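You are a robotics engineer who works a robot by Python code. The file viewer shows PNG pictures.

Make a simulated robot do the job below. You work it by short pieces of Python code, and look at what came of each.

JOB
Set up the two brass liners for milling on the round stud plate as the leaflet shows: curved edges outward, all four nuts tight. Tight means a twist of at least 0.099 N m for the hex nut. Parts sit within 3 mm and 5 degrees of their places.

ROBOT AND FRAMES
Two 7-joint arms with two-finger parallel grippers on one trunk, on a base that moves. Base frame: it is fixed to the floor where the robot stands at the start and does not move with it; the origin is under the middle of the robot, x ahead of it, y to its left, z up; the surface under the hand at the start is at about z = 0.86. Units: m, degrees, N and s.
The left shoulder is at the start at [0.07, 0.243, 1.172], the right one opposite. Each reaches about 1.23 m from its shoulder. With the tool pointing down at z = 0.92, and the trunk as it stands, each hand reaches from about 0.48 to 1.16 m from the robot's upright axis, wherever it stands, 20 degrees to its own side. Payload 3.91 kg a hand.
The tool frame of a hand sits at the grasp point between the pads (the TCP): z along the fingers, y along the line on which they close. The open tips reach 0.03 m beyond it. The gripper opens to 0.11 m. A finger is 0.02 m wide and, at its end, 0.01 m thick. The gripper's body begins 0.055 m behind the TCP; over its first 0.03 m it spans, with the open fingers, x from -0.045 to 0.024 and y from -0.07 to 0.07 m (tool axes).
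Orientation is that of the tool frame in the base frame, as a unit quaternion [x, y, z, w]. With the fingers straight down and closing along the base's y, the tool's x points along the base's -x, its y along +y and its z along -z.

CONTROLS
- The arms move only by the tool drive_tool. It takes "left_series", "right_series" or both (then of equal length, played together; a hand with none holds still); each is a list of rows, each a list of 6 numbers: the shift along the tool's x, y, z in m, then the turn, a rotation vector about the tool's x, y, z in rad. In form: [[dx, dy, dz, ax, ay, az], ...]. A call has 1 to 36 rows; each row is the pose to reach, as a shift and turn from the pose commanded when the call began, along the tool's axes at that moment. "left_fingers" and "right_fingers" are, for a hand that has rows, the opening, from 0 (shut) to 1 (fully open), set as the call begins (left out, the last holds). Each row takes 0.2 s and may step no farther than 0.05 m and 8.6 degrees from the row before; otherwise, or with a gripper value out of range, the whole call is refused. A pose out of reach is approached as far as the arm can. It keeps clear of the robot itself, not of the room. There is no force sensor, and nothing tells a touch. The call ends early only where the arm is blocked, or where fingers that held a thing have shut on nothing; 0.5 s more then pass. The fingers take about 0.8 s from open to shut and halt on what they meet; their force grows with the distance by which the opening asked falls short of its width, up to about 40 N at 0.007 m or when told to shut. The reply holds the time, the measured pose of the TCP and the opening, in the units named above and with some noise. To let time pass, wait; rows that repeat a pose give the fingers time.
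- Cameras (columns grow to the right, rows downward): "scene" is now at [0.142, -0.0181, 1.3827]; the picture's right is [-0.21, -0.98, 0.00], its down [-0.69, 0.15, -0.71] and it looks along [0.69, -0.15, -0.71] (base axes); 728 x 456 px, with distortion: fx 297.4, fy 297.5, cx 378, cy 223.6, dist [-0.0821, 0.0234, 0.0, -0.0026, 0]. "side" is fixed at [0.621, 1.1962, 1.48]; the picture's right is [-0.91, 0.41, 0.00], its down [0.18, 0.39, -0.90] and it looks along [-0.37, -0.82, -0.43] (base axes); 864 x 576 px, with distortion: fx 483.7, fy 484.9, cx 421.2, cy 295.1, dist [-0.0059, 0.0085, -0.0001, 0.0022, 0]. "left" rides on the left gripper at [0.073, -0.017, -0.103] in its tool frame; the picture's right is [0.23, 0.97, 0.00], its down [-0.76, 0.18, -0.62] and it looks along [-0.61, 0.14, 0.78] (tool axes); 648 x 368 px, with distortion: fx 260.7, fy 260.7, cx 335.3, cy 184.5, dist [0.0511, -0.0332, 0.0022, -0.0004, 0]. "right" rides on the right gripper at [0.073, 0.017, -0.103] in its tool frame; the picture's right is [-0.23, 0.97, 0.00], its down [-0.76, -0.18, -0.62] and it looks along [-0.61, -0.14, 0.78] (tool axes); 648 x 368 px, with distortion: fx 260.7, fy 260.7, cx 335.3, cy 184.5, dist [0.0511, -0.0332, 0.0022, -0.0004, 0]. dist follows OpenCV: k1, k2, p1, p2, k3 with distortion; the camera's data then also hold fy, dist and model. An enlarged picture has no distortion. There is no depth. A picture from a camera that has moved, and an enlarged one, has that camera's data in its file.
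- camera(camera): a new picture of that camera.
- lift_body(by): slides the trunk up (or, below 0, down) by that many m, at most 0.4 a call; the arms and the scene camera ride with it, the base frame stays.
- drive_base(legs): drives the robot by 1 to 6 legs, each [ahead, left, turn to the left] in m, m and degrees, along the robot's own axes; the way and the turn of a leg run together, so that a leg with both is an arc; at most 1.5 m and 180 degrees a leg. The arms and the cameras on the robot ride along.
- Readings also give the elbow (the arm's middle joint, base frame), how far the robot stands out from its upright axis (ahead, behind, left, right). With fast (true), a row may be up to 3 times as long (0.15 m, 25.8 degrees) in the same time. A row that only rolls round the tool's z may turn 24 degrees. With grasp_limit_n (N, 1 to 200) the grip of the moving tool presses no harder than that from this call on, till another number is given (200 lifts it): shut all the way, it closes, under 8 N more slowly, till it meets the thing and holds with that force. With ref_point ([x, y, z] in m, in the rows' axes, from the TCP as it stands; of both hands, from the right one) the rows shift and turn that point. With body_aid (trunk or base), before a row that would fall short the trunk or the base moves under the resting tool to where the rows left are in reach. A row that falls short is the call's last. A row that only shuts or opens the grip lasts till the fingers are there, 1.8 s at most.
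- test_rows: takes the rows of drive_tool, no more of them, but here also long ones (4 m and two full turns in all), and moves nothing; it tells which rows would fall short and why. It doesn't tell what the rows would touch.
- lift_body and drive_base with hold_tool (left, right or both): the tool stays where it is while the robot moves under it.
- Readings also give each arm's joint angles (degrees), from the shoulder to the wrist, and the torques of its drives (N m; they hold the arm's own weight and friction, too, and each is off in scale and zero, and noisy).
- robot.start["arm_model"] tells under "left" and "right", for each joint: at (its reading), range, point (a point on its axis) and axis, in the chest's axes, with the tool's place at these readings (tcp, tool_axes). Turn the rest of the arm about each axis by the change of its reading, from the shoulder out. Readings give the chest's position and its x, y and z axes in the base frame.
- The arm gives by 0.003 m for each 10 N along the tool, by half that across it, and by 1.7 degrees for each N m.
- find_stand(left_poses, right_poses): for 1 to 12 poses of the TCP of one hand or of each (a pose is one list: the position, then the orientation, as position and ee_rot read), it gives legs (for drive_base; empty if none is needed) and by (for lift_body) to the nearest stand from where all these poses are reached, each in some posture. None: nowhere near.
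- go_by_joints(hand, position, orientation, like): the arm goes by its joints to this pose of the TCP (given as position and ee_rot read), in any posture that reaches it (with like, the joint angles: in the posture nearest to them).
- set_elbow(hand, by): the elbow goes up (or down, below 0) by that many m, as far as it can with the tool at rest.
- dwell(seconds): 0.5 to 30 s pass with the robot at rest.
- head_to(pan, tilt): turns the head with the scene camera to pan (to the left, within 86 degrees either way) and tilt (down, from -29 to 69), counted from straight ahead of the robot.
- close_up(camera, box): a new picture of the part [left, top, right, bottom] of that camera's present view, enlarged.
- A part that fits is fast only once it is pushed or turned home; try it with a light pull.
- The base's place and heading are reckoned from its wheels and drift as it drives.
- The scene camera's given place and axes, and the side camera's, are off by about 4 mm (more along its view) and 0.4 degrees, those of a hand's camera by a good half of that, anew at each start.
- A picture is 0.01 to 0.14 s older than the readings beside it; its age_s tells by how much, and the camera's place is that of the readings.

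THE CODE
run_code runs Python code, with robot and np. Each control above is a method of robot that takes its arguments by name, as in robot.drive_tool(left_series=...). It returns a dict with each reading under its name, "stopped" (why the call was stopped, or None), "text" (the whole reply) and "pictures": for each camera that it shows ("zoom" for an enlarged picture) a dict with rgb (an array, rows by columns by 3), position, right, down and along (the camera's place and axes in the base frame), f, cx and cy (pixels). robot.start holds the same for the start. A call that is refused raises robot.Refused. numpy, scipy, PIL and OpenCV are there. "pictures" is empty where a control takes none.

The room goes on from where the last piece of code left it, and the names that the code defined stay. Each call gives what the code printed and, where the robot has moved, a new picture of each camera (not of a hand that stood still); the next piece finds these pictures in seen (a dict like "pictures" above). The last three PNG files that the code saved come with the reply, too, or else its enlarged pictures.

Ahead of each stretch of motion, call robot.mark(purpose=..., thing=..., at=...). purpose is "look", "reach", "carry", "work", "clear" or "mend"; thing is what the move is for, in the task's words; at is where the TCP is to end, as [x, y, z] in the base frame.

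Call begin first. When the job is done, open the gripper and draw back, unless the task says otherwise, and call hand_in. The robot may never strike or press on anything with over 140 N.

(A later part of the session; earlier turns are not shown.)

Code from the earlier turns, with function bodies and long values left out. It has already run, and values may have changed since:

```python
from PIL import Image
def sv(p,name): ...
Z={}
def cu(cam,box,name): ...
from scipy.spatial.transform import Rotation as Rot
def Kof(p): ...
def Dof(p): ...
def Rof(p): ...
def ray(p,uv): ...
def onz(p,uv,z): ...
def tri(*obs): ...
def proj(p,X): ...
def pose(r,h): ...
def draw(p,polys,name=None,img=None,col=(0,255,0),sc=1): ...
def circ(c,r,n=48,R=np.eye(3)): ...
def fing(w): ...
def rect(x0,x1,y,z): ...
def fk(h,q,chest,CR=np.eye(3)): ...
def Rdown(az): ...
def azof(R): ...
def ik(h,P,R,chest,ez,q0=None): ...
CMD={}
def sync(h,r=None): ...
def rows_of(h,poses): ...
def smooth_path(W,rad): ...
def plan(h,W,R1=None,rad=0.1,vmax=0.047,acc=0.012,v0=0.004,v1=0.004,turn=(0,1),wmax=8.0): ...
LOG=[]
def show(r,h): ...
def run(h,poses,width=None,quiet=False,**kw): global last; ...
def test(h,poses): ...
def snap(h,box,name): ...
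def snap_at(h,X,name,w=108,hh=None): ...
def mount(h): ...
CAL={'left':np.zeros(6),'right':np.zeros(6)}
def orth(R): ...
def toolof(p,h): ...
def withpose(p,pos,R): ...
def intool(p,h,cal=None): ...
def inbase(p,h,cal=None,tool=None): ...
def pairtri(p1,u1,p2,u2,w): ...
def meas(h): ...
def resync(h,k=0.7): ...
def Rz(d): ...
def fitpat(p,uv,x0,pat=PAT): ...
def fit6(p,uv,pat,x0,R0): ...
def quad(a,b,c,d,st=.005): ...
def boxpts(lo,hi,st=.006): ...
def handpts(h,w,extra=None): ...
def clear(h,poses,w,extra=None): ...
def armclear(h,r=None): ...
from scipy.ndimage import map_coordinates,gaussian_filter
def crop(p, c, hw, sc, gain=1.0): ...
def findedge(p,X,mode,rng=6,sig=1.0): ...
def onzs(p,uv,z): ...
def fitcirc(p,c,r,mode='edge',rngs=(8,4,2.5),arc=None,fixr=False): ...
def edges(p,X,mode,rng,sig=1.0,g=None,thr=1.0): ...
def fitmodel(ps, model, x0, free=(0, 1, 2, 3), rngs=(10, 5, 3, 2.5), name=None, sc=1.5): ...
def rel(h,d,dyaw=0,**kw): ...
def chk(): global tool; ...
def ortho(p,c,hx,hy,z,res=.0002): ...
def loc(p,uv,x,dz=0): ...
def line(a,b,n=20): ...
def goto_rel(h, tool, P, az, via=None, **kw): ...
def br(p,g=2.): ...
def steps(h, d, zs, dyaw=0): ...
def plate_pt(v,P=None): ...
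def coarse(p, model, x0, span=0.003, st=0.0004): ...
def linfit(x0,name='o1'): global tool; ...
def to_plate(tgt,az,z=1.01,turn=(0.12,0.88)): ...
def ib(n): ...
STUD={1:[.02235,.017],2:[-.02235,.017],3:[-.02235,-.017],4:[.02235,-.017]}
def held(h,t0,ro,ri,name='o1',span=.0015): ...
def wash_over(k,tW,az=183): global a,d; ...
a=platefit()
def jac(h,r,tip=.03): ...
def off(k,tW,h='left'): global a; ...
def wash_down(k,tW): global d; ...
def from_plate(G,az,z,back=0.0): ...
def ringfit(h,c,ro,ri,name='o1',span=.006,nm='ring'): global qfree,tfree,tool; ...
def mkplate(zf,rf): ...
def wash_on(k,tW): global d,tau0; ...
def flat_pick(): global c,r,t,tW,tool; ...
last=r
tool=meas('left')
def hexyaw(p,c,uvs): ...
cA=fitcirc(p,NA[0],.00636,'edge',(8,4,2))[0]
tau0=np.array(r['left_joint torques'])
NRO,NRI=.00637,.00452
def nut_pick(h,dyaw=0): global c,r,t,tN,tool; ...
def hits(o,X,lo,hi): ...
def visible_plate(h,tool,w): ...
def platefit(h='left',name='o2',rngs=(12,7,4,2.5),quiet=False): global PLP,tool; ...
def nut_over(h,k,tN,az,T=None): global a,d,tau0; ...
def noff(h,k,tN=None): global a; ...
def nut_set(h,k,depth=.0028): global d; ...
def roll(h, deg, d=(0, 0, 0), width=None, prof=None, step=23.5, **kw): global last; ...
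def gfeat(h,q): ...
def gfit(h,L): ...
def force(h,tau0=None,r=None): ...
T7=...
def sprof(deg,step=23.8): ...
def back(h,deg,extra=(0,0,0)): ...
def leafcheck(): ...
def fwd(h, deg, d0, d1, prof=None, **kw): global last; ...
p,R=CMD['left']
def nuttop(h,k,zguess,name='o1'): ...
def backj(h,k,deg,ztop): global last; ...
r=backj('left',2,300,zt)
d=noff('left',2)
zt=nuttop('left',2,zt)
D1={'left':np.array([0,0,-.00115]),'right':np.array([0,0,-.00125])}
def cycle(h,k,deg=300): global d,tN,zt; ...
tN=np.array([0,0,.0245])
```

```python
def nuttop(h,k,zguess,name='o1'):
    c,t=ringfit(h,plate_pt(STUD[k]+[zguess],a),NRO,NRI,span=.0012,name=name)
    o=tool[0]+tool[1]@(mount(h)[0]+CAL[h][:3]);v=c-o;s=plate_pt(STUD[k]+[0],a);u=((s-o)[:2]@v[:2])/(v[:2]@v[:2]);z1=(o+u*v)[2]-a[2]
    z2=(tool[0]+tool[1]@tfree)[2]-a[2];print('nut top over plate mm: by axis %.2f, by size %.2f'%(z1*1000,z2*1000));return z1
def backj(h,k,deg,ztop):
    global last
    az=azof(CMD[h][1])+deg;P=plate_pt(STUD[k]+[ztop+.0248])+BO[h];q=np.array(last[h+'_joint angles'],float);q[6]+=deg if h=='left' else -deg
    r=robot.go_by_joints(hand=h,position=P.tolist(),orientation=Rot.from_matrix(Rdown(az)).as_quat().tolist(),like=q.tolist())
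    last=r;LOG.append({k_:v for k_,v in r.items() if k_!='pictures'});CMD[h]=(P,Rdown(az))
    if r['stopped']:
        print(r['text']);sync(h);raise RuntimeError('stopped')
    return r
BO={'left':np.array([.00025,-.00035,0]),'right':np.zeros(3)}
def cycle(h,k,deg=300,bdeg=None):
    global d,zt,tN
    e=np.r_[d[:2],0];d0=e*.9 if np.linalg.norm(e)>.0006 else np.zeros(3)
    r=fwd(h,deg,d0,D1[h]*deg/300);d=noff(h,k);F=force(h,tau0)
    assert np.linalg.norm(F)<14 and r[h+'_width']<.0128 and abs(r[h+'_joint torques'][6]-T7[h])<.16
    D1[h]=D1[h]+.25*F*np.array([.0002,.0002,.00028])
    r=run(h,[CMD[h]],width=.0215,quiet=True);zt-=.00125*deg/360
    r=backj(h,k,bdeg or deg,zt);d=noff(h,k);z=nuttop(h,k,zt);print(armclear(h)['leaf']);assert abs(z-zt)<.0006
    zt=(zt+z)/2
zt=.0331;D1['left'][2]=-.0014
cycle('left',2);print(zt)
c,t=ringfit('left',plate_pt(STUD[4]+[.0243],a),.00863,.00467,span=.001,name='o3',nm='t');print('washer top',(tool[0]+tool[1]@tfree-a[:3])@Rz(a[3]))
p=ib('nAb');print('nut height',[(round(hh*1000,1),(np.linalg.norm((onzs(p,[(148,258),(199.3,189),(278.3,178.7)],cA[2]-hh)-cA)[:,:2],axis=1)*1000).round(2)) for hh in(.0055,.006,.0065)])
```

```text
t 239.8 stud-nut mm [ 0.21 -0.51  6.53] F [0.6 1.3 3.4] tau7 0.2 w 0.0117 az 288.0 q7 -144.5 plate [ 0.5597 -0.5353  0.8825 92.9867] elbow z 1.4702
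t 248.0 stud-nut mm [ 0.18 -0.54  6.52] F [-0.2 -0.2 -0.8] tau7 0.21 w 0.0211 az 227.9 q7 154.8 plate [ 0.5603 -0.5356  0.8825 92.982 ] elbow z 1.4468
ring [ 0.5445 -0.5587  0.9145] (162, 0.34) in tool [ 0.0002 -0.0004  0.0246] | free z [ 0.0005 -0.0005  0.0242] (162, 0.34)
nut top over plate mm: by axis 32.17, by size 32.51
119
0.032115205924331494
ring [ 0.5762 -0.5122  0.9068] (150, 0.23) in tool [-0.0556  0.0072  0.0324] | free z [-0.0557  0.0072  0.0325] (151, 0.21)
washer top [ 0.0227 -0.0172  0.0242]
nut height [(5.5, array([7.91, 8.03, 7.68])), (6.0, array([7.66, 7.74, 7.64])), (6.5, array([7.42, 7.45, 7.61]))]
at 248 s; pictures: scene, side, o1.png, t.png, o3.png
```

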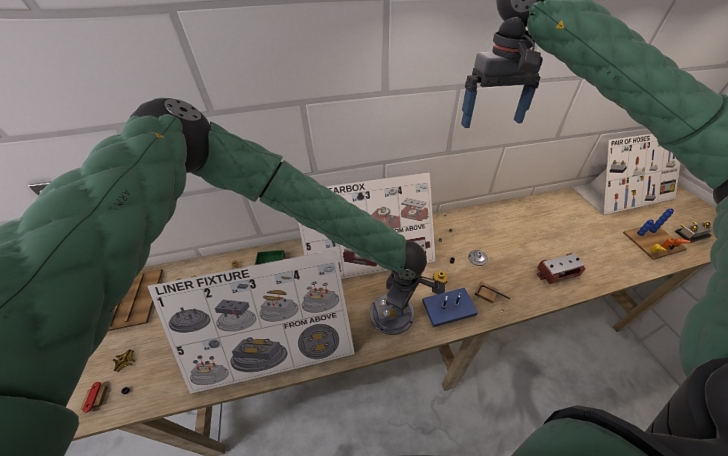

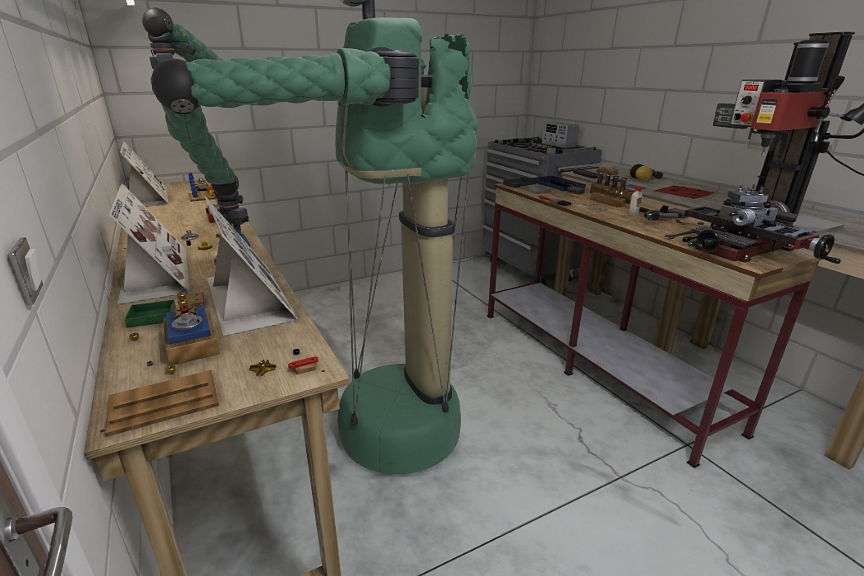

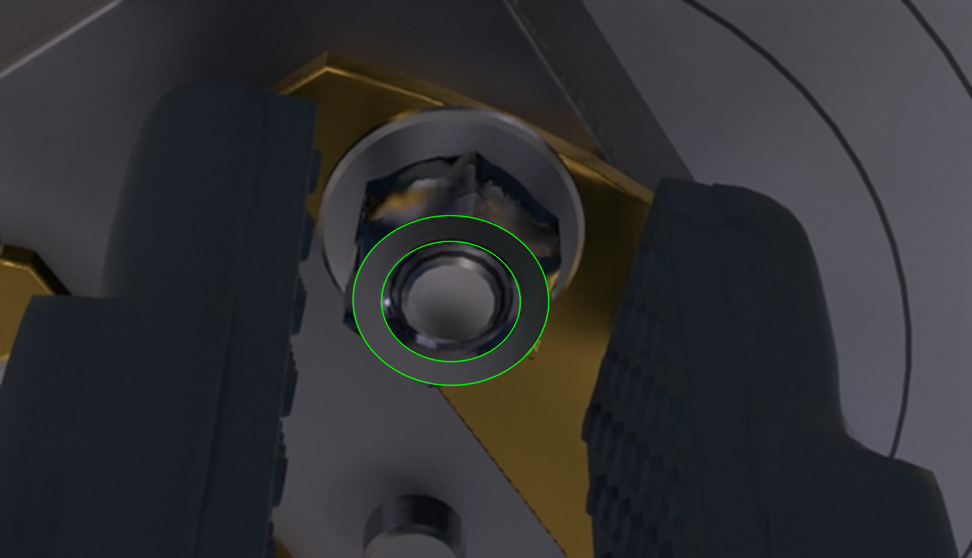

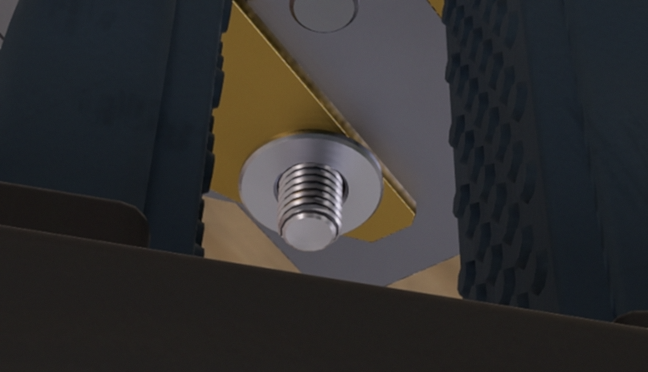

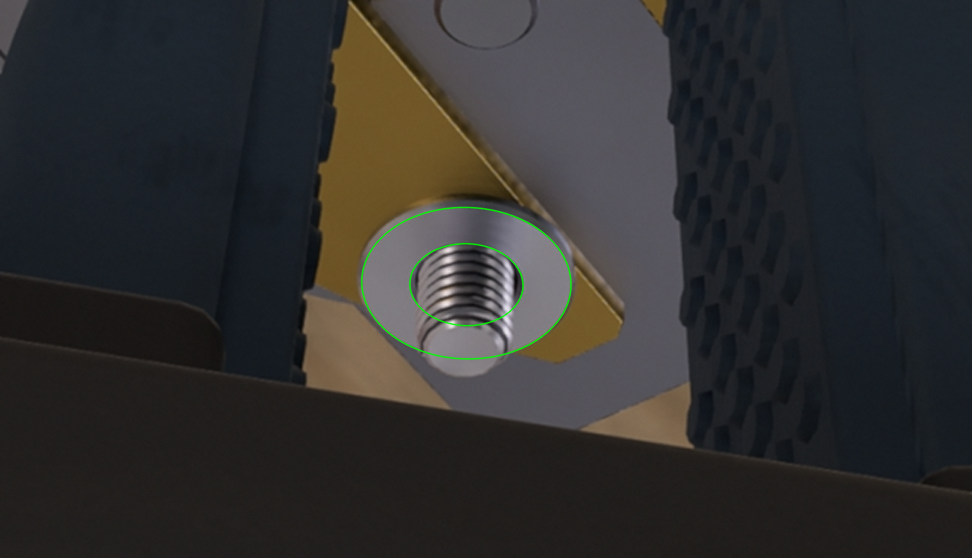

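```python
def tq(h): return (last[h+'_joint torques'][6]-T7[h])*(-1 if h=='left' else 1)
def tighten(h,k,first,maxdeg,step=22,lim=20):
    global d
    e=np.r_[d[:2],0];d0=e*.9 if np.linalg.norm(e)>.0006 else np.zeros(3)
    r=fwd(h,first,d0,D1[h]*first/300*.8,grasp_limit_n=lim);tot=first
    while True:
        print(tot,'twist %.2f'%tq(h),'w',last[h+'_width'],'F',force(h,tau0).round(1),'q7',last[h+'_joint angles'][6])
        if tq(h)>.14 or last[h+'_width']>.0134 or tot>=maxdeg: break
        s=min(step,maxdeg-tot);roll(h,s,d=(0,0,-.00125*s/360),prof=[s]);tot+=s
    d=noff(h,k);held(h,tN,NRO,NRI);return tot
tot=tighten('left',2,94,314)
```

```text
94 twist -0.03 w 0.0138 F [ 0.3 -1.   0.6] q7 61.1
t 250.4 stud-nut mm [-0.3   0.26  6.72] F [ 0.3 -1.   0.6] tau7 0.22 w 0.0138 az 134.2 q7 61.1 plate [ 0.5592 -0.5356  0.8827 93.0246] elbow z 1.4468
held [ 0.0004 -0.      0.0245] (156, 0.41)
at 250 s; pictures: scene, left, side, o2.png, ring.png, o1.png
```

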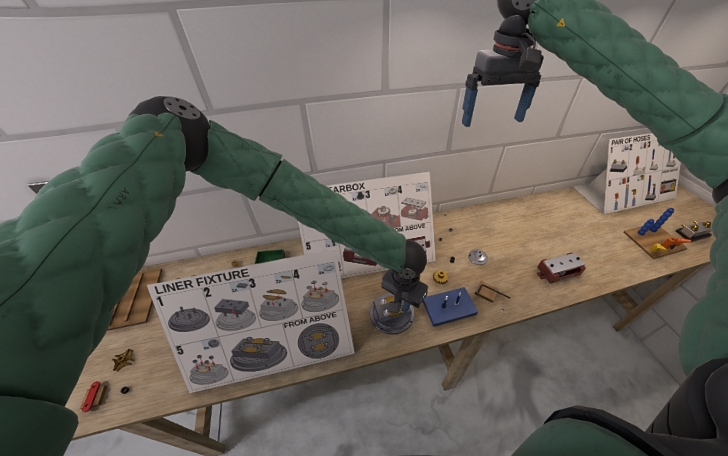

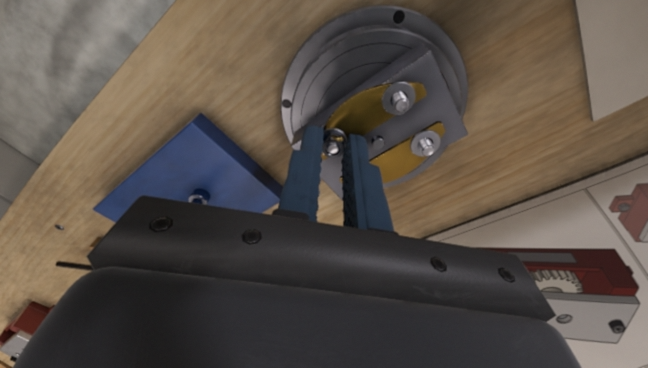

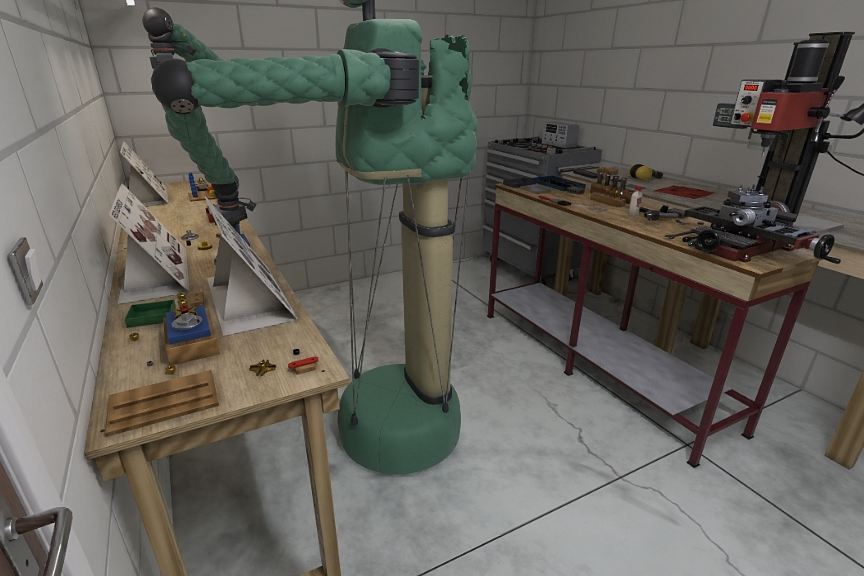

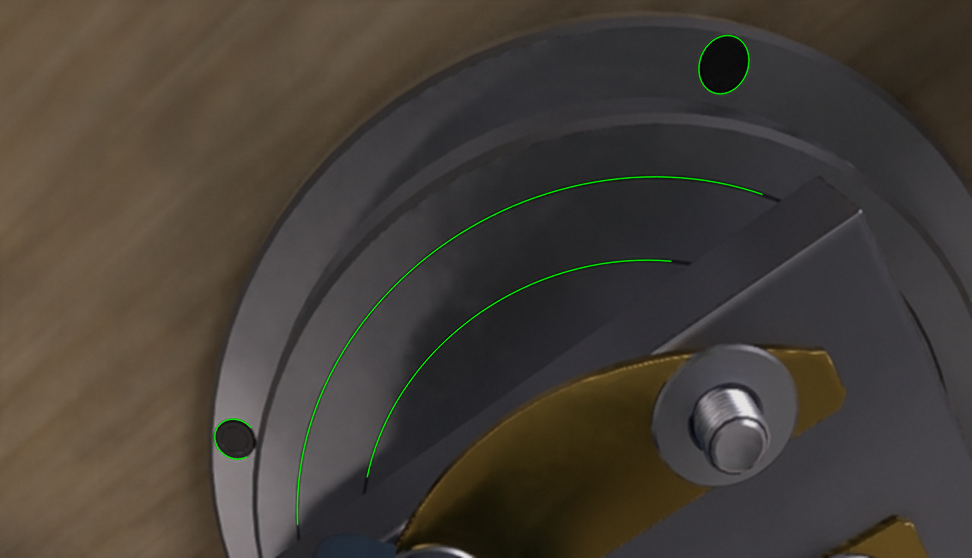

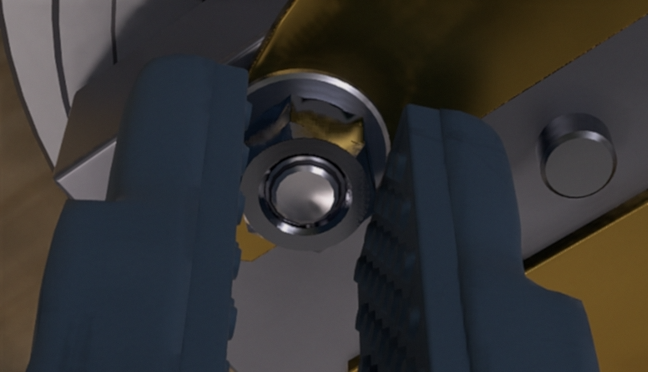

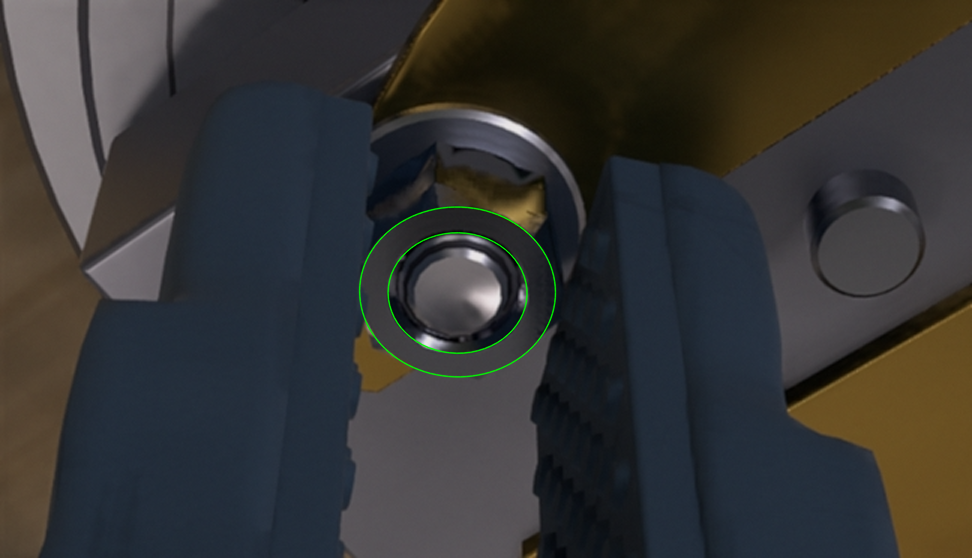

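```python
z=nuttop('left',2,.0319)
p=inbase(Z['ring'],'left',tool=tool);cN=plate_pt(STUD[2]+[z],a)
def hexlines(c,yaw,hh=.0075):
    an=np.radians(yaw+np.arange(6)*60);V=np.stack([np.cos(an),np.sin(an),0*an],1)*.0075
    return [np.array([c+v-[0,0,.001],c+v-[0,0,hh-.001]]) for v in V]
q=crop(p,proj(p,[cN-[0,0,.003]])[0],110,4,1.8)
Image.fromarray(np.hstack([q['rgb'],draw(q,hexlines(cN,azof(tool[1])+22))])).save('m1.png')
print(last['text'])
```

```text
ring [ 0.5435 -0.5588  0.9146] (157, 0.45) in tool [0.0003 0.     0.0246] | free z [ 0.0005 -0.      0.0243] (158, 0.41)
nut top over plate mm: by axis 32.03, by size 32.21
time: 250.4
left_position: [0.5439, -0.5587, 0.9392]
left_ee_rot: [0.389, 0.921, 0.0, 0.0]
left_width: 0.0138
left_joint angles: [92.0, -0.5, -128.7, 104.3, 80.5, -52.0, 61.1]
left_joint torques: [48.79, 2.43, 12.05, 2.38, 0.12, -0.18, 0.22]
left_elbow: [0.6077, -0.1683, 1.4468]
right_position: [0.6541, -0.7536, 1.4191]
right_ee_rot: [-0.005, 1.0, 0.001, -0.001]
right_width: 0.1101
right_joint angles: [73.9, 62.6, -50.4, 117.8, -85.2, 115.6, -126.4]
right_joint torques: [36.12, 11.07, 22.09, 0.67, -0.18, 0.09, -0.03]
right_elbow: [0.3484, -1.091, 1.3975]
left joints allow a turn about the tool's z of: [230.0, -160.0]
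trunk travel left (down, up): [-0.896, 0.044]
robot x, y, heading: [0.0037, -0.3838, 0.6]
stands out: [0.715, 0.27, 0.317, 0.813]
chest position: [0.0149, -0.39, 1.4488]
chest axes: [[0.9999, 0.01, -0.0092], [-0.0099, 0.9999, 0.0046], [0.0093, -0.0045, 0.9999]]
head pan, tilt: [-12.1, 44.5]
at 250 s; pictures: ring.png, o1.png, m1.png
```

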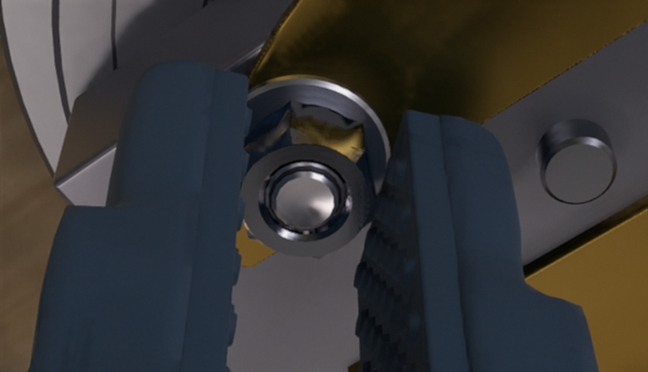

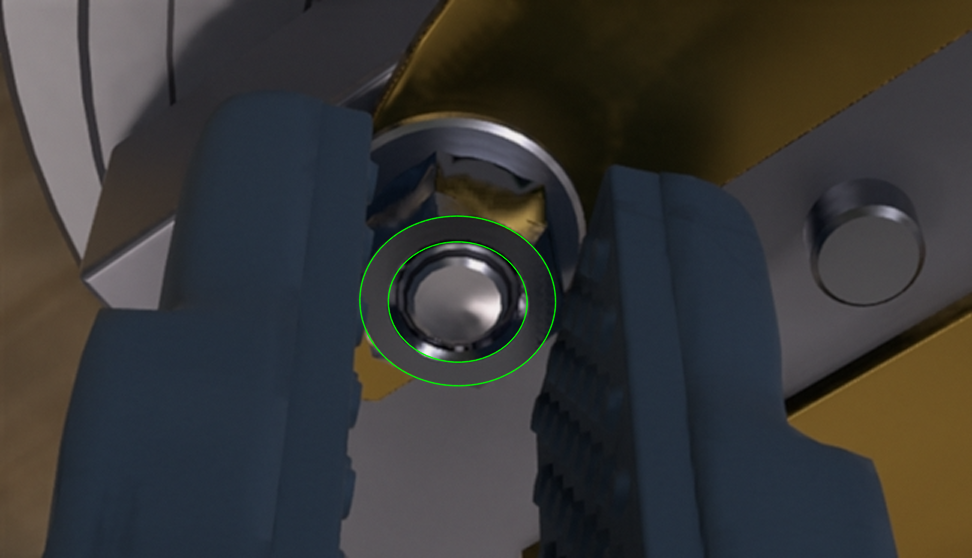

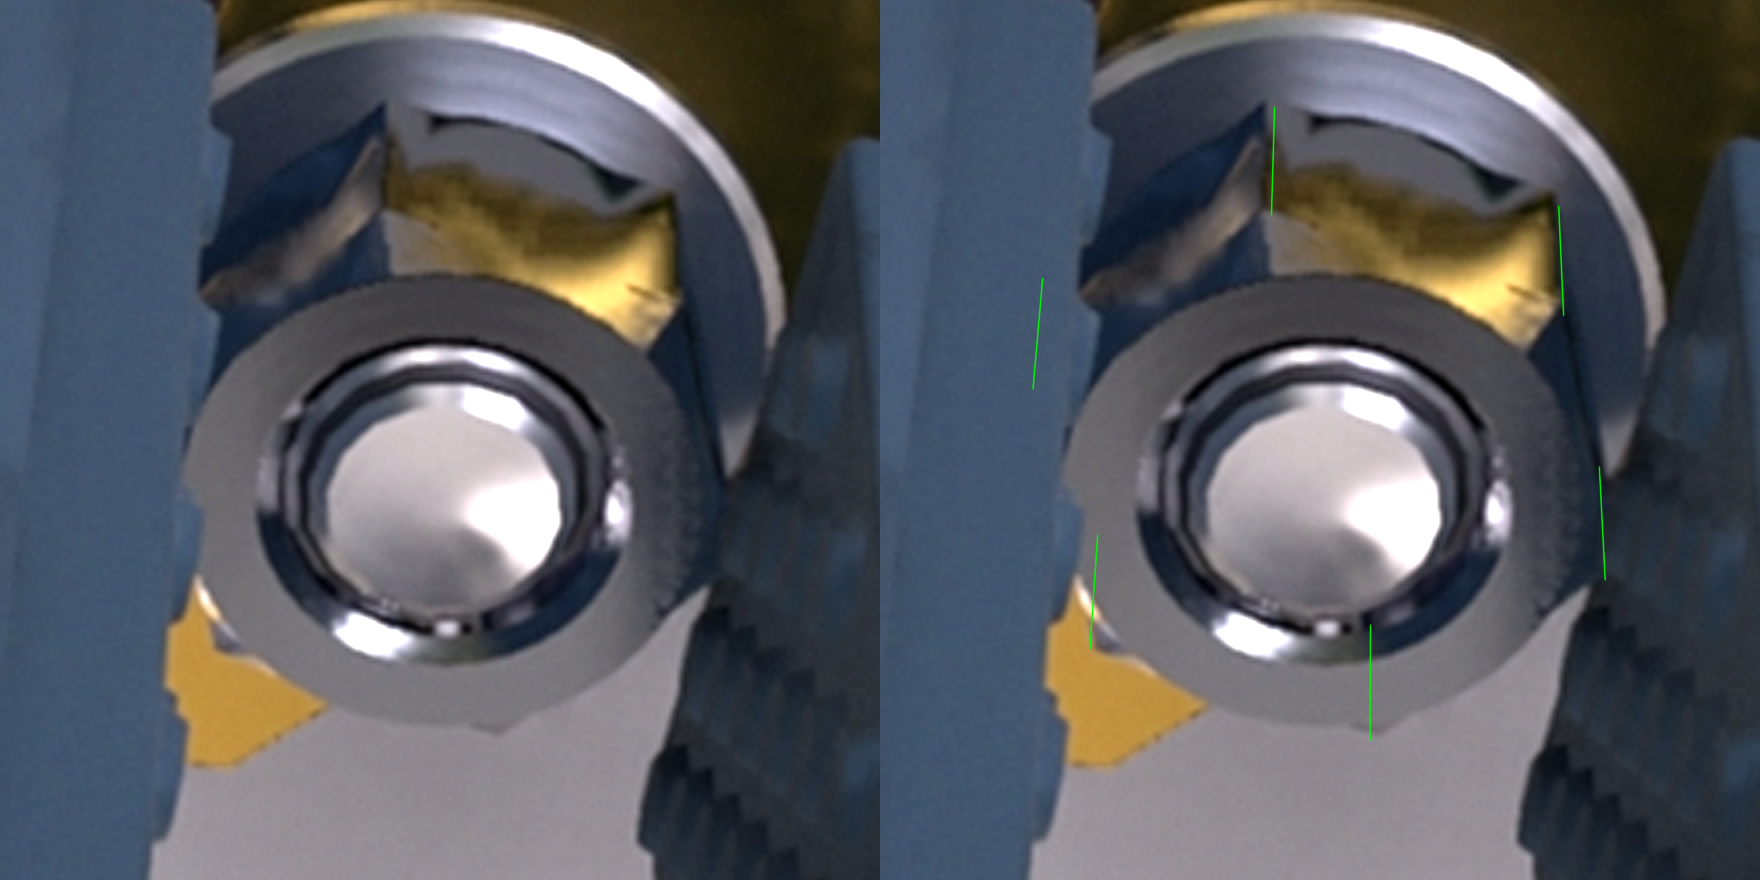

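```python
def hexfit(h,k,z,guess,span=30,name='m1',hh=.0075):
    p=inbase(snap_at(h,plate_pt(STUD[k]+[z-.002],a),'hx',108),h,tool=tool);c=plate_pt(STUD[k]+[z],a)
    M=[(circ([0,0,0],NRO,100),'edge'),(circ([0,0,0],NRI,60),'edge')]
    c=fitmodel(p,M,coarse(p,M,np.r_[c,0],.0008,.0002),free=(0,1),rngs=(3,2))[0][:3]
    g=gaussian_filter(np.log(p['rgb'].astype(float)+8),(.8,.8,0));gy,gx=np.gradient(g,axis=(0,1));o=p['position'];S_=[];ys=np.arange(guess-span,guess+span+.01,.5)
    for y in ys:
        an=np.radians(y+np.arange(6)*60);V=np.stack([np.cos(an),np.sin(an),0*an],1);vd=(o-c)[:2]/np.linalg.norm((o-c)[:2]);f=V[:,:2]@vd;s=0
        for i in np.argsort(-f)[:2]:
            L=line(c+V[i]*.00745-[0,0,.0012],c+V[i]*.00745-[0,0,hh-.0012],20);uv=proj(p,L);t_=uv[-1]-uv[0];n=np.array([t_[1],-t_[0]])/np.linalg.norm(t_)
            v=np.stack([map_coordinates(gx[...,j]*n[0]+gy[...,j]*n[1],[uv[:,1],uv[:,0]],order=1) for j in range(3)],1);s+=np.sqrt(np.linalg.norm(v,axis=1)).mean()
        S_.append(s)
    y=ys[int(np.argmax(S_))];lag=(y-azof(tool[1])+30)%60-30;print('nut yaw %.1f (mod 60: %.1f), lag %.1f'%(y,y%60,lag))
    q=crop(p,proj(p,[c-[0,0,.003]])[0],100,3,1.8);Image.fromarray(np.hstack([q['rgb'],draw(q,hexlines(c,y))])).save(name+'.png');return y,lag
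y,lag=hexfit('left',2,.032,azof(tool[1])+22,6)
r=roll('left',-24,width=.018,prof=[0,-12,-24])
r=fwd('left',5,(0,0,0),(0,0,0),prof=[2.5,5],grasp_limit_n=32)
print('twist %.2f'%tq('left'));d=noff('left',2);y2,lag=hexfit('left',2,.032,y-2,8)
```

```text
nut yaw 158.7 (mod 60: 38.7), lag 24.5
twist 0.09
t 253.4 stud-nut mm [-0.25  0.05  6.99] F [-2.7 -0.9 -1.4] tau7 0.1 w 0.0125 az 153.5 q7 80.2 plate [ 0.5597 -0.5358  0.8824 92.8284] elbow z 1.4377
nut yaw 154.7 (mod 60: 34.7), lag 1.1
at 253 s; pictures: scene, left, side, o2.png, hx.png, m1.png
```

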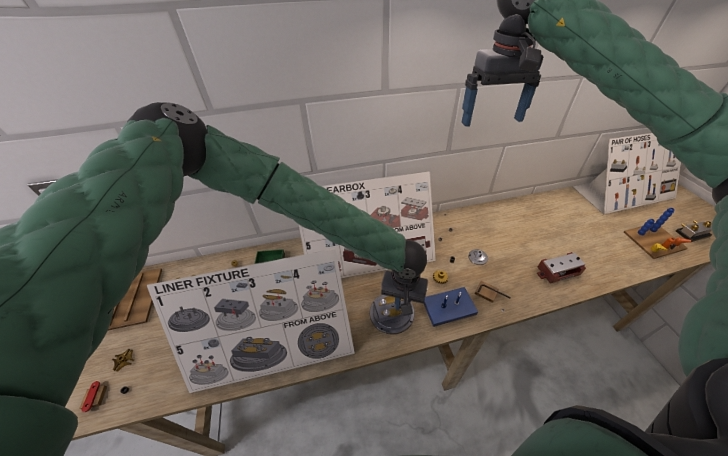

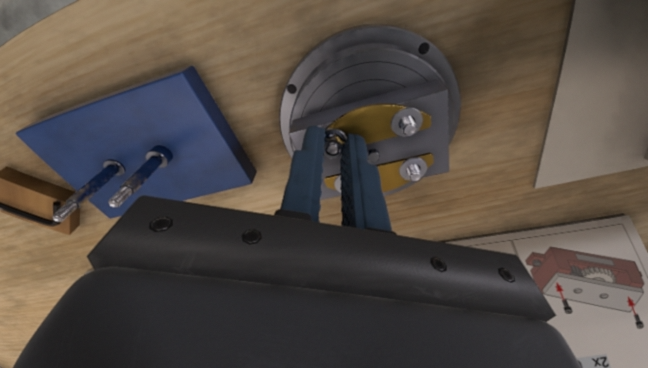

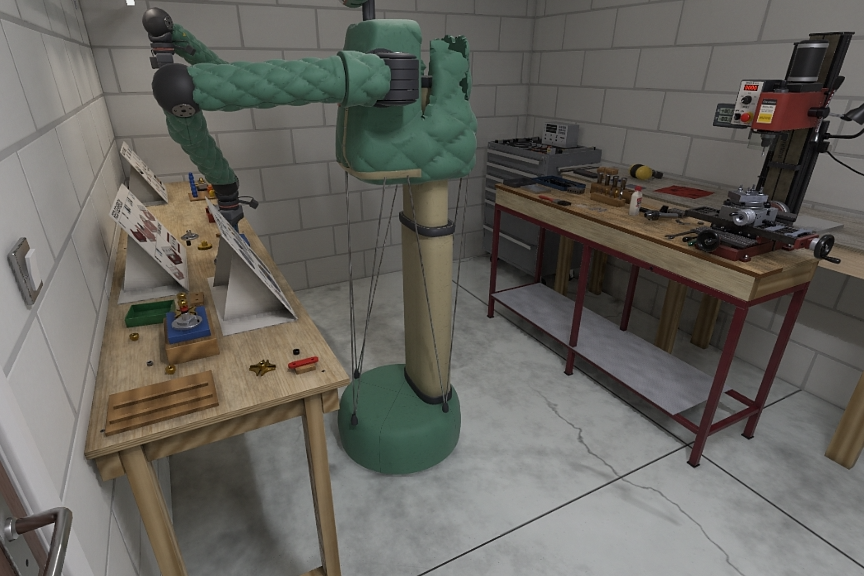

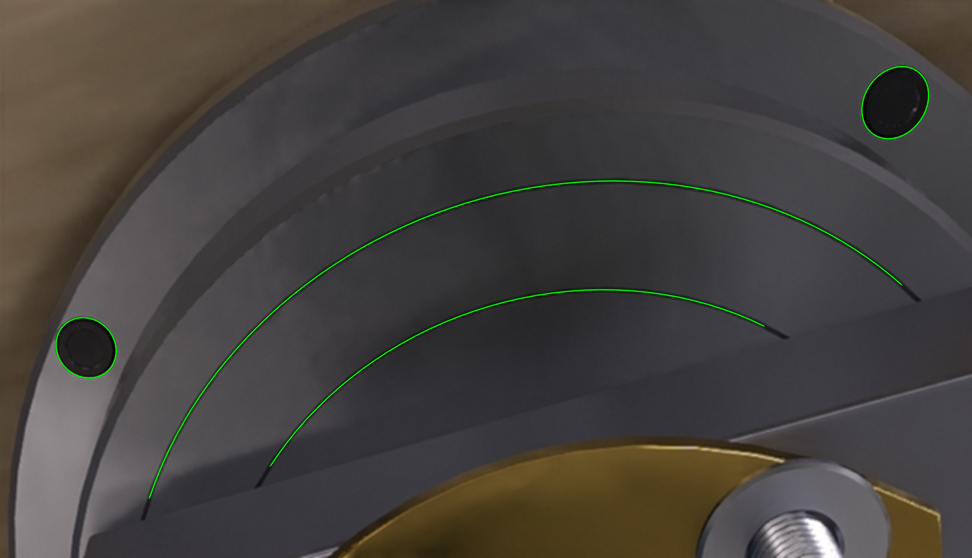

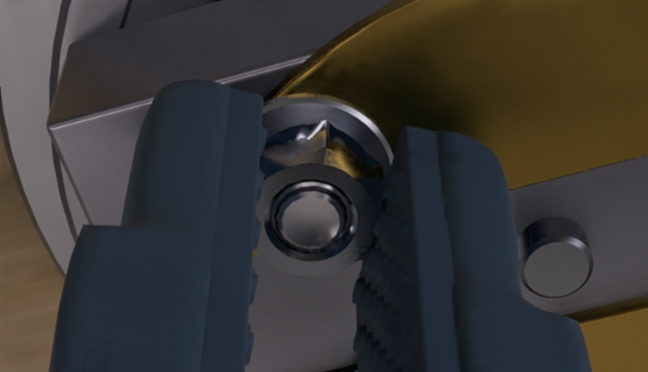

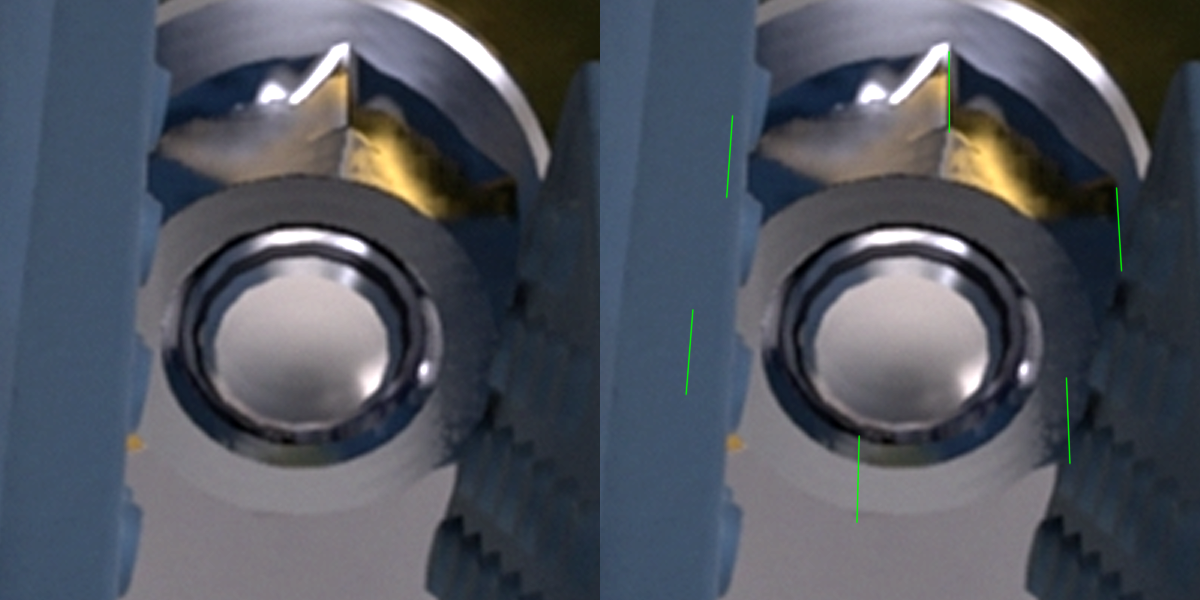

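```python
y=y2
for i in range(4):
    roll('left',7,prof=[7]);d=noff('left',2);y,lag=hexfit('left',2,.0319,y-4,7);print('twist %.2f'%tq('left'))
    if tq('left')>.2 or lag>5: break
```

```text
t 254.0 stud-nut mm [-0.05  0.02  6.94] F [ 1.1 -0.9  0.8] tau7 0.01 w 0.0124 az 146.7 q7 73.5 plate [ 0.5595 -0.5358  0.8821 92.8866] elbow z 1.4391
nut yaw 150.7 (mod 60: 30.7), lag 4.0
twist 0.18
t 254.6 stud-nut mm [ 0.2  -0.18  6.93] F [ 0.6 -1.3 -1.6] tau7 -0.03 w 0.0129 az 139.6 q7 66.3 plate [ 0.5595 -0.5356  0.8823 92.7809] elbow z 1.4392
nut yaw 153.7 (mod 60: 33.7), lag 14.1
twist 0.22
at 255 s; pictures: scene, left, side, o2.png, hx.png, m1.png
```

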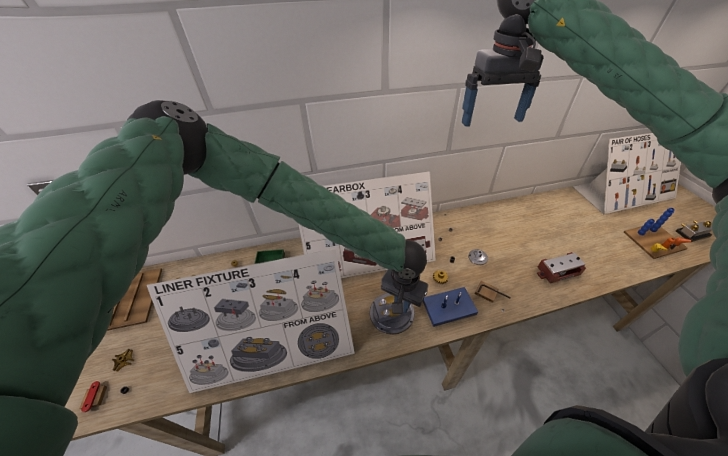

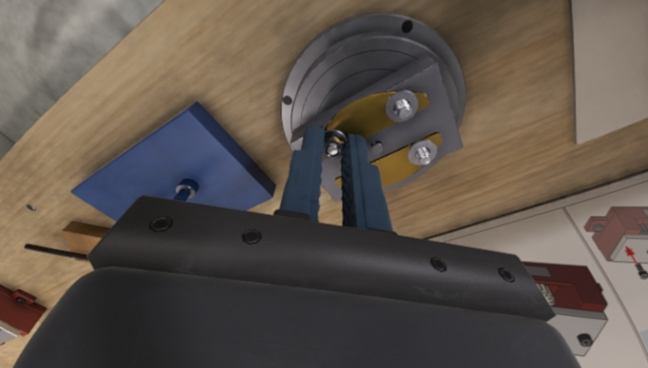

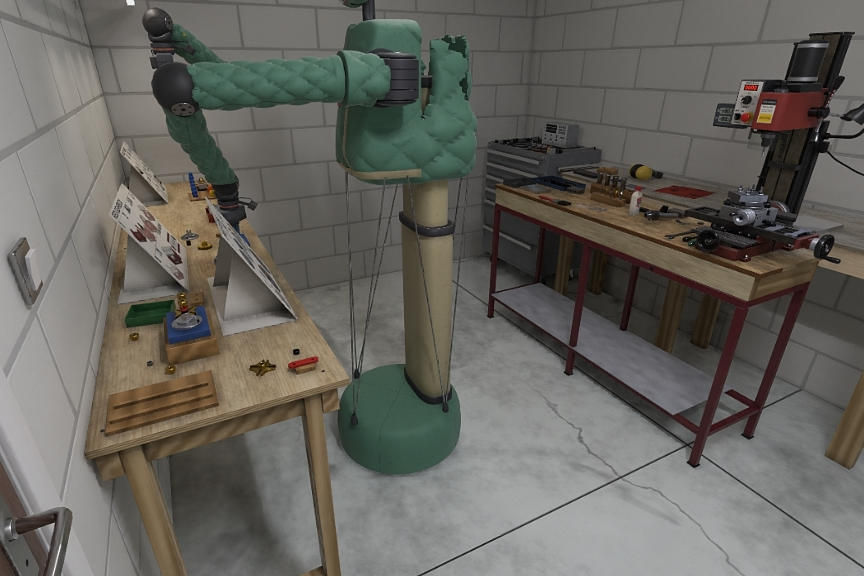

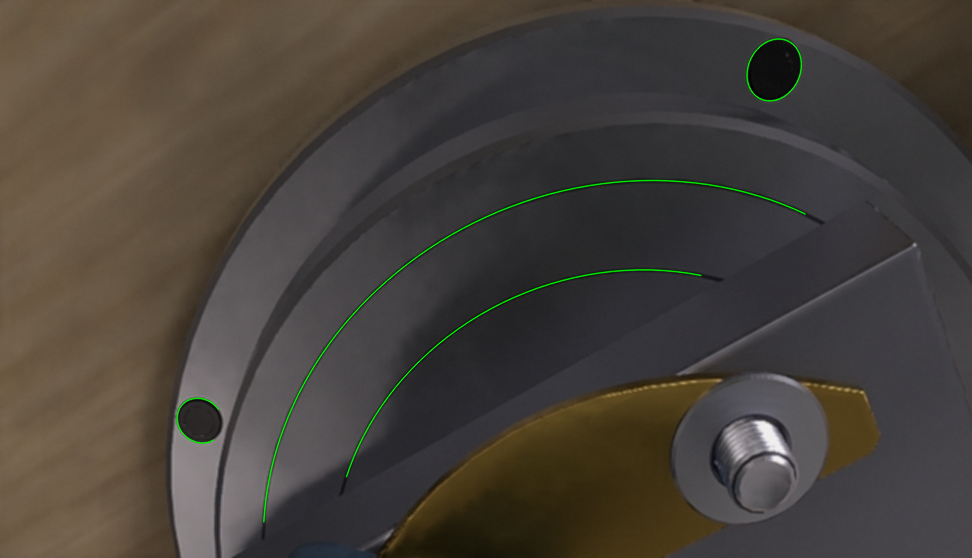

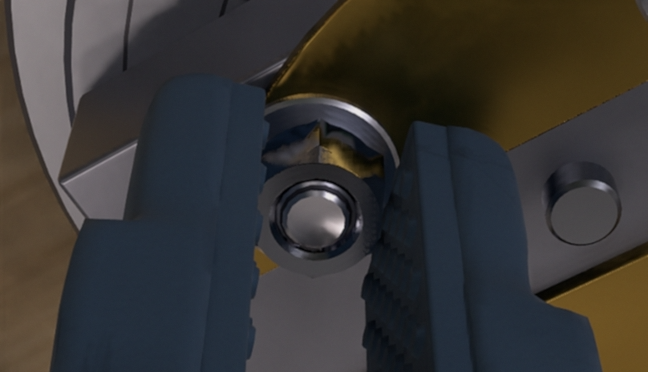

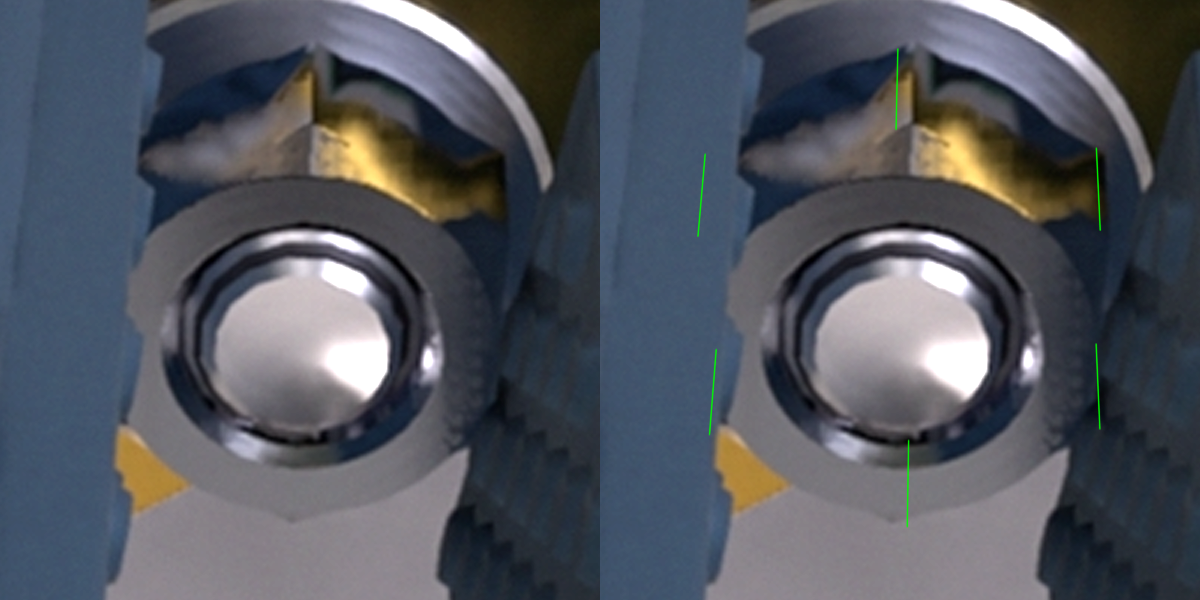

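```python
robot.mark(purpose='clear',thing='first nut',at=(CMD['left'][0]+[0,0,.05]).tolist())
r=run('left',[CMD['left']],width=.023,grasp_limit_n=200);d=noff('left',2);z=nuttop('left',2,.0319)
YAW={2:hexfit('left',2,z,149.7,3,name='m2')[0]}
G=np.array([.7978,.0854,.8687])
robot.mark(purpose='reach',thing='second nut',at=(G+[0,0,.024]).tolist())
resync('left',.6);p0=CMD['left'][0]
T=plan('left',[p0+[0,0,.06],[p0[0],-.56,1.225],[.77,.085,1.225],[G[0],G[1],.99],[G[0],G[1],.915]],Rdown(160),rad=[.03,.14,.15,.05],turn=(.15,.85),acc=.012,v1=.003)
cl=clear('left',T,.023);print(len(T),cl,test('left',T));assert min(v[0] for v in cl.values())>10
r=run('left',T);print(armclear('left'))
c,t=ringfit('left',G,NRO,NRI)
```

```text
left t 255.3 p [ 0.5444 -0.5593  0.9376] err mm [ 0.3 -0.  -1.2] rot err [-0.07  0.15 -0.11] az 138.9 w 0.0234 stop None
   q [91.4, 0.0, -127.9, 104.3, 80.3, -53.0, 65.6] tau [48.86, 3.23, 12.79, 2.1, -0.01, 0.08, 0.13] elbow [0.6106, -0.1665, 1.4407] chest z 1.45
t 255.3 stud-nut mm [0.03 0.49 6.63] F [-0.2  0.2  0.9] tau7 0.13 w 0.0234 az 138.9 q7 65.6 plate [ 0.5598 -0.5358  0.8816 92.8797] elbow z 1.4407
ring [ 0.544  -0.559   0.9135] (160, 0.4) in tool [0.0003 0.0004 0.0247] | free z [0.0004 0.0004 0.0245] (159, 0.39)
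nut top over plate mm: by axis 31.96, by size 32.09
nut yaw 149.7 (mod 60: 29.7), lag 10.8
30 {'leaf': (72, [0.608, -0.377, 1.225]), 'geneva': (18, [0.798, 0.085, 0.915]), 'wall': (67, [0.798, 0.085, 0.933]), 'blue': (78, [0.544, -0.559, 0.94])} every row is in reach
left t 262.2 p [0.7978 0.0875 0.9155] err mm [0.  2.1 0.5] rot err [-0.25 -0.07  0.08] az 160.1 w 0.0234 stop None
   q [86.6, 51.3, -124.0, 83.4, 92.0, -52.7, 11.7] tau [47.6, 4.73, 13.24, -0.49, 0.02, 0.05, 0.24] elbow [0.4261, 0.2652, 1.4114] chest z 1.4513
{'leaf': 174, 'red': 393, 'geneva': 143, 'wall': 126, 'blue': 819, 'switch': 194}
ring [0.7982 0.0866 0.8687] (161, 0.37) in tool [-0.0008 -0.0007  0.0471] | free z [-0.0003 -0.0009  0.046 ] (161, 0.12)
at 262 s; pictures: scene, left, side, m2.png, ring.png, o1.png
```

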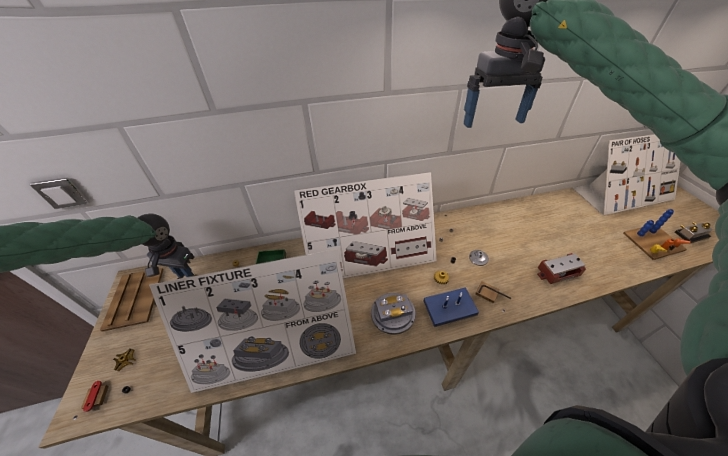

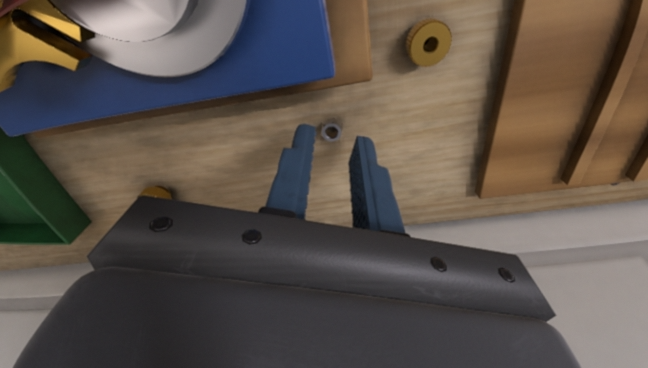

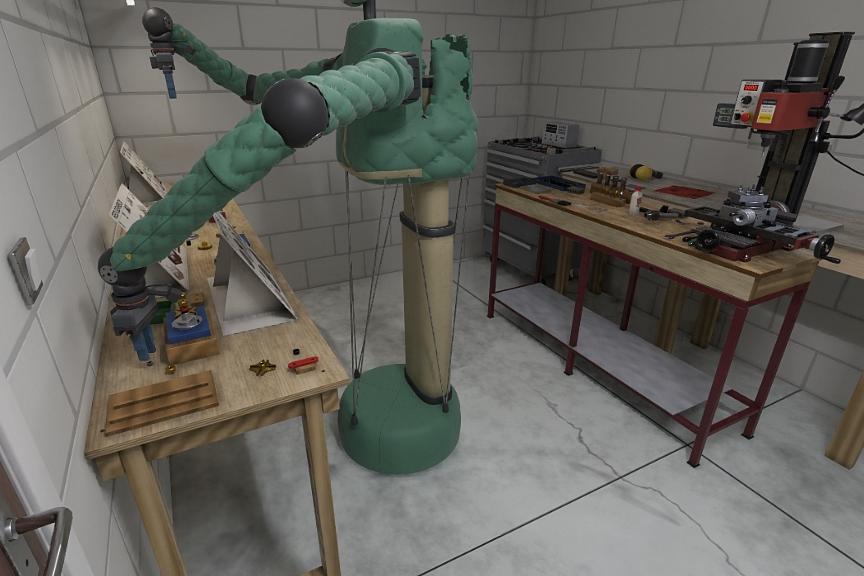

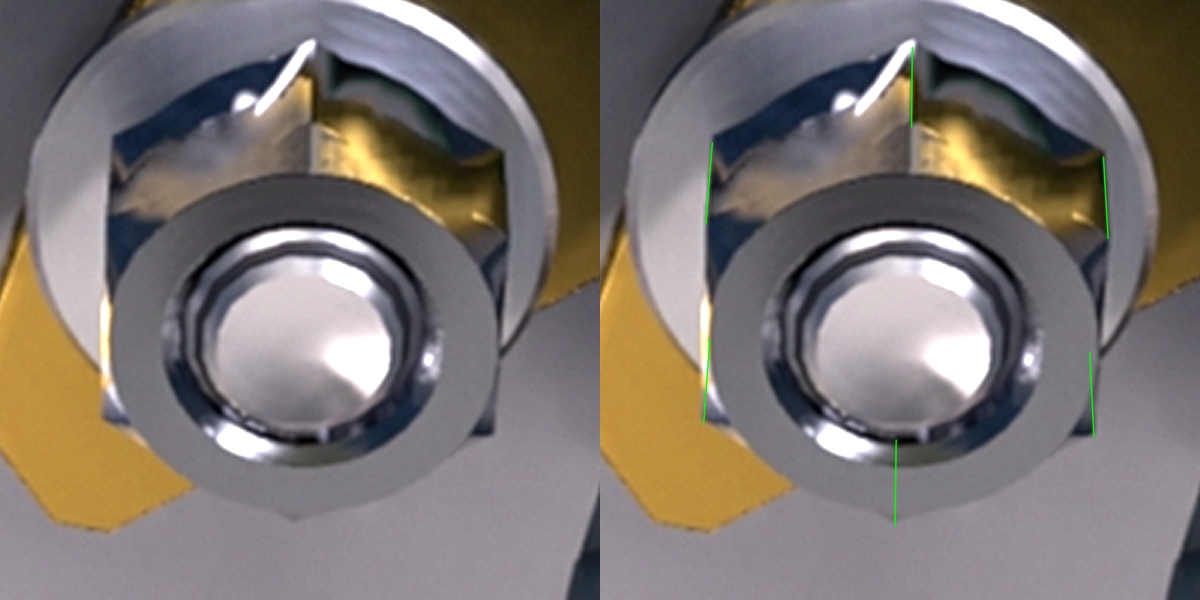

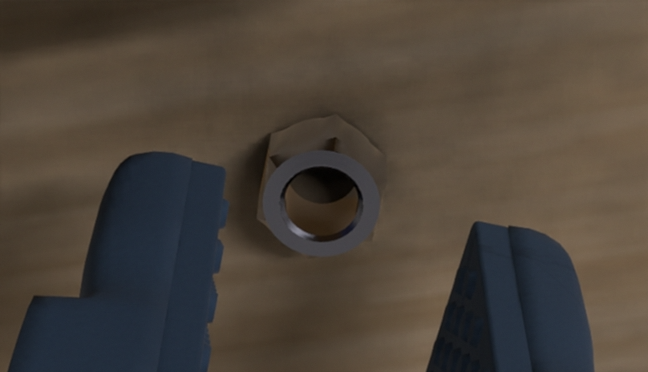

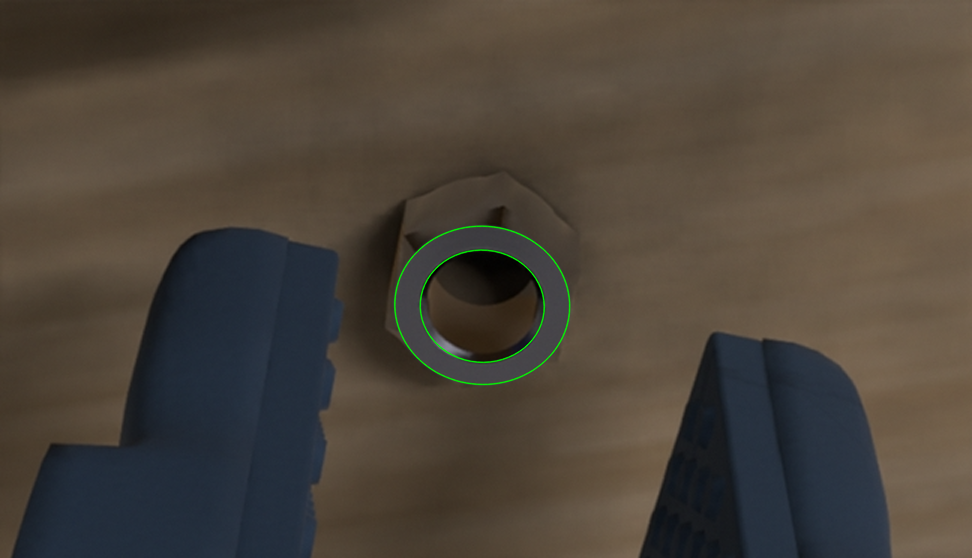

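```python
pf=inbase(seen['left'],'left',tool=tool)
bc=tri((pf,(333,78)),(Z['d2'],(231,308)));print('blue corner',bc)
de=tri((pf,(150,76)),(Z['d2'],(243,246)));print('disc edge',de)
assert bc[0][2]<.935 and de[0][2]<.943
nut_pick('left')
```

```text
blue corner (array([0.7519, 0.094 , 0.9164]), [1.68, 1.68])
disc edge (array([0.7435, 0.0267, 0.9221]), [3.3, 3.3])
left t 263.3 p [0.7982 0.0857 0.8926] err mm [ 0.1  1.3 -0.3] rot err [-0.36 -0.05  0.08] az 160.1 w 0.02 stop None
   q [84.5, 50.3, -123.5, 81.6, 91.9, -51.6, 11.3] tau [48.56, 5.96, 12.75, -0.33, 0.07, 0.09, 0.23] elbow [0.4311, 0.2582, 1.3947] chest z 1.4513
ring [0.797  0.0852 0.8687] (162, 0.16) in tool [ 0.0008 -0.0003  0.0239] | free z [ 0.0009 -0.0003  0.0237] (162, 0.18)
F [-0.1319  0.1324 -0.1701]
left t 264.1 p [0.7985 0.0857 0.8931] err mm [0.4 1.3 0.2] rot err [-0.23  0.04  0.08] az 160.1 w 0.0119 stop None
   q [84.5, 50.3, -123.4, 81.6, 92.0, -51.6, 11.2] tau [48.07, 5.89, 12.75, -0.46, 0.06, 0.07, 0.22] elbow [0.4311, 0.2582, 1.3947] chest z 1.4513
held [ 0.0012 -0.0001  0.0237] (137, 0.32)
at 264 s; pictures: scene, left, side, o1.png, ring.png, o3.png
```

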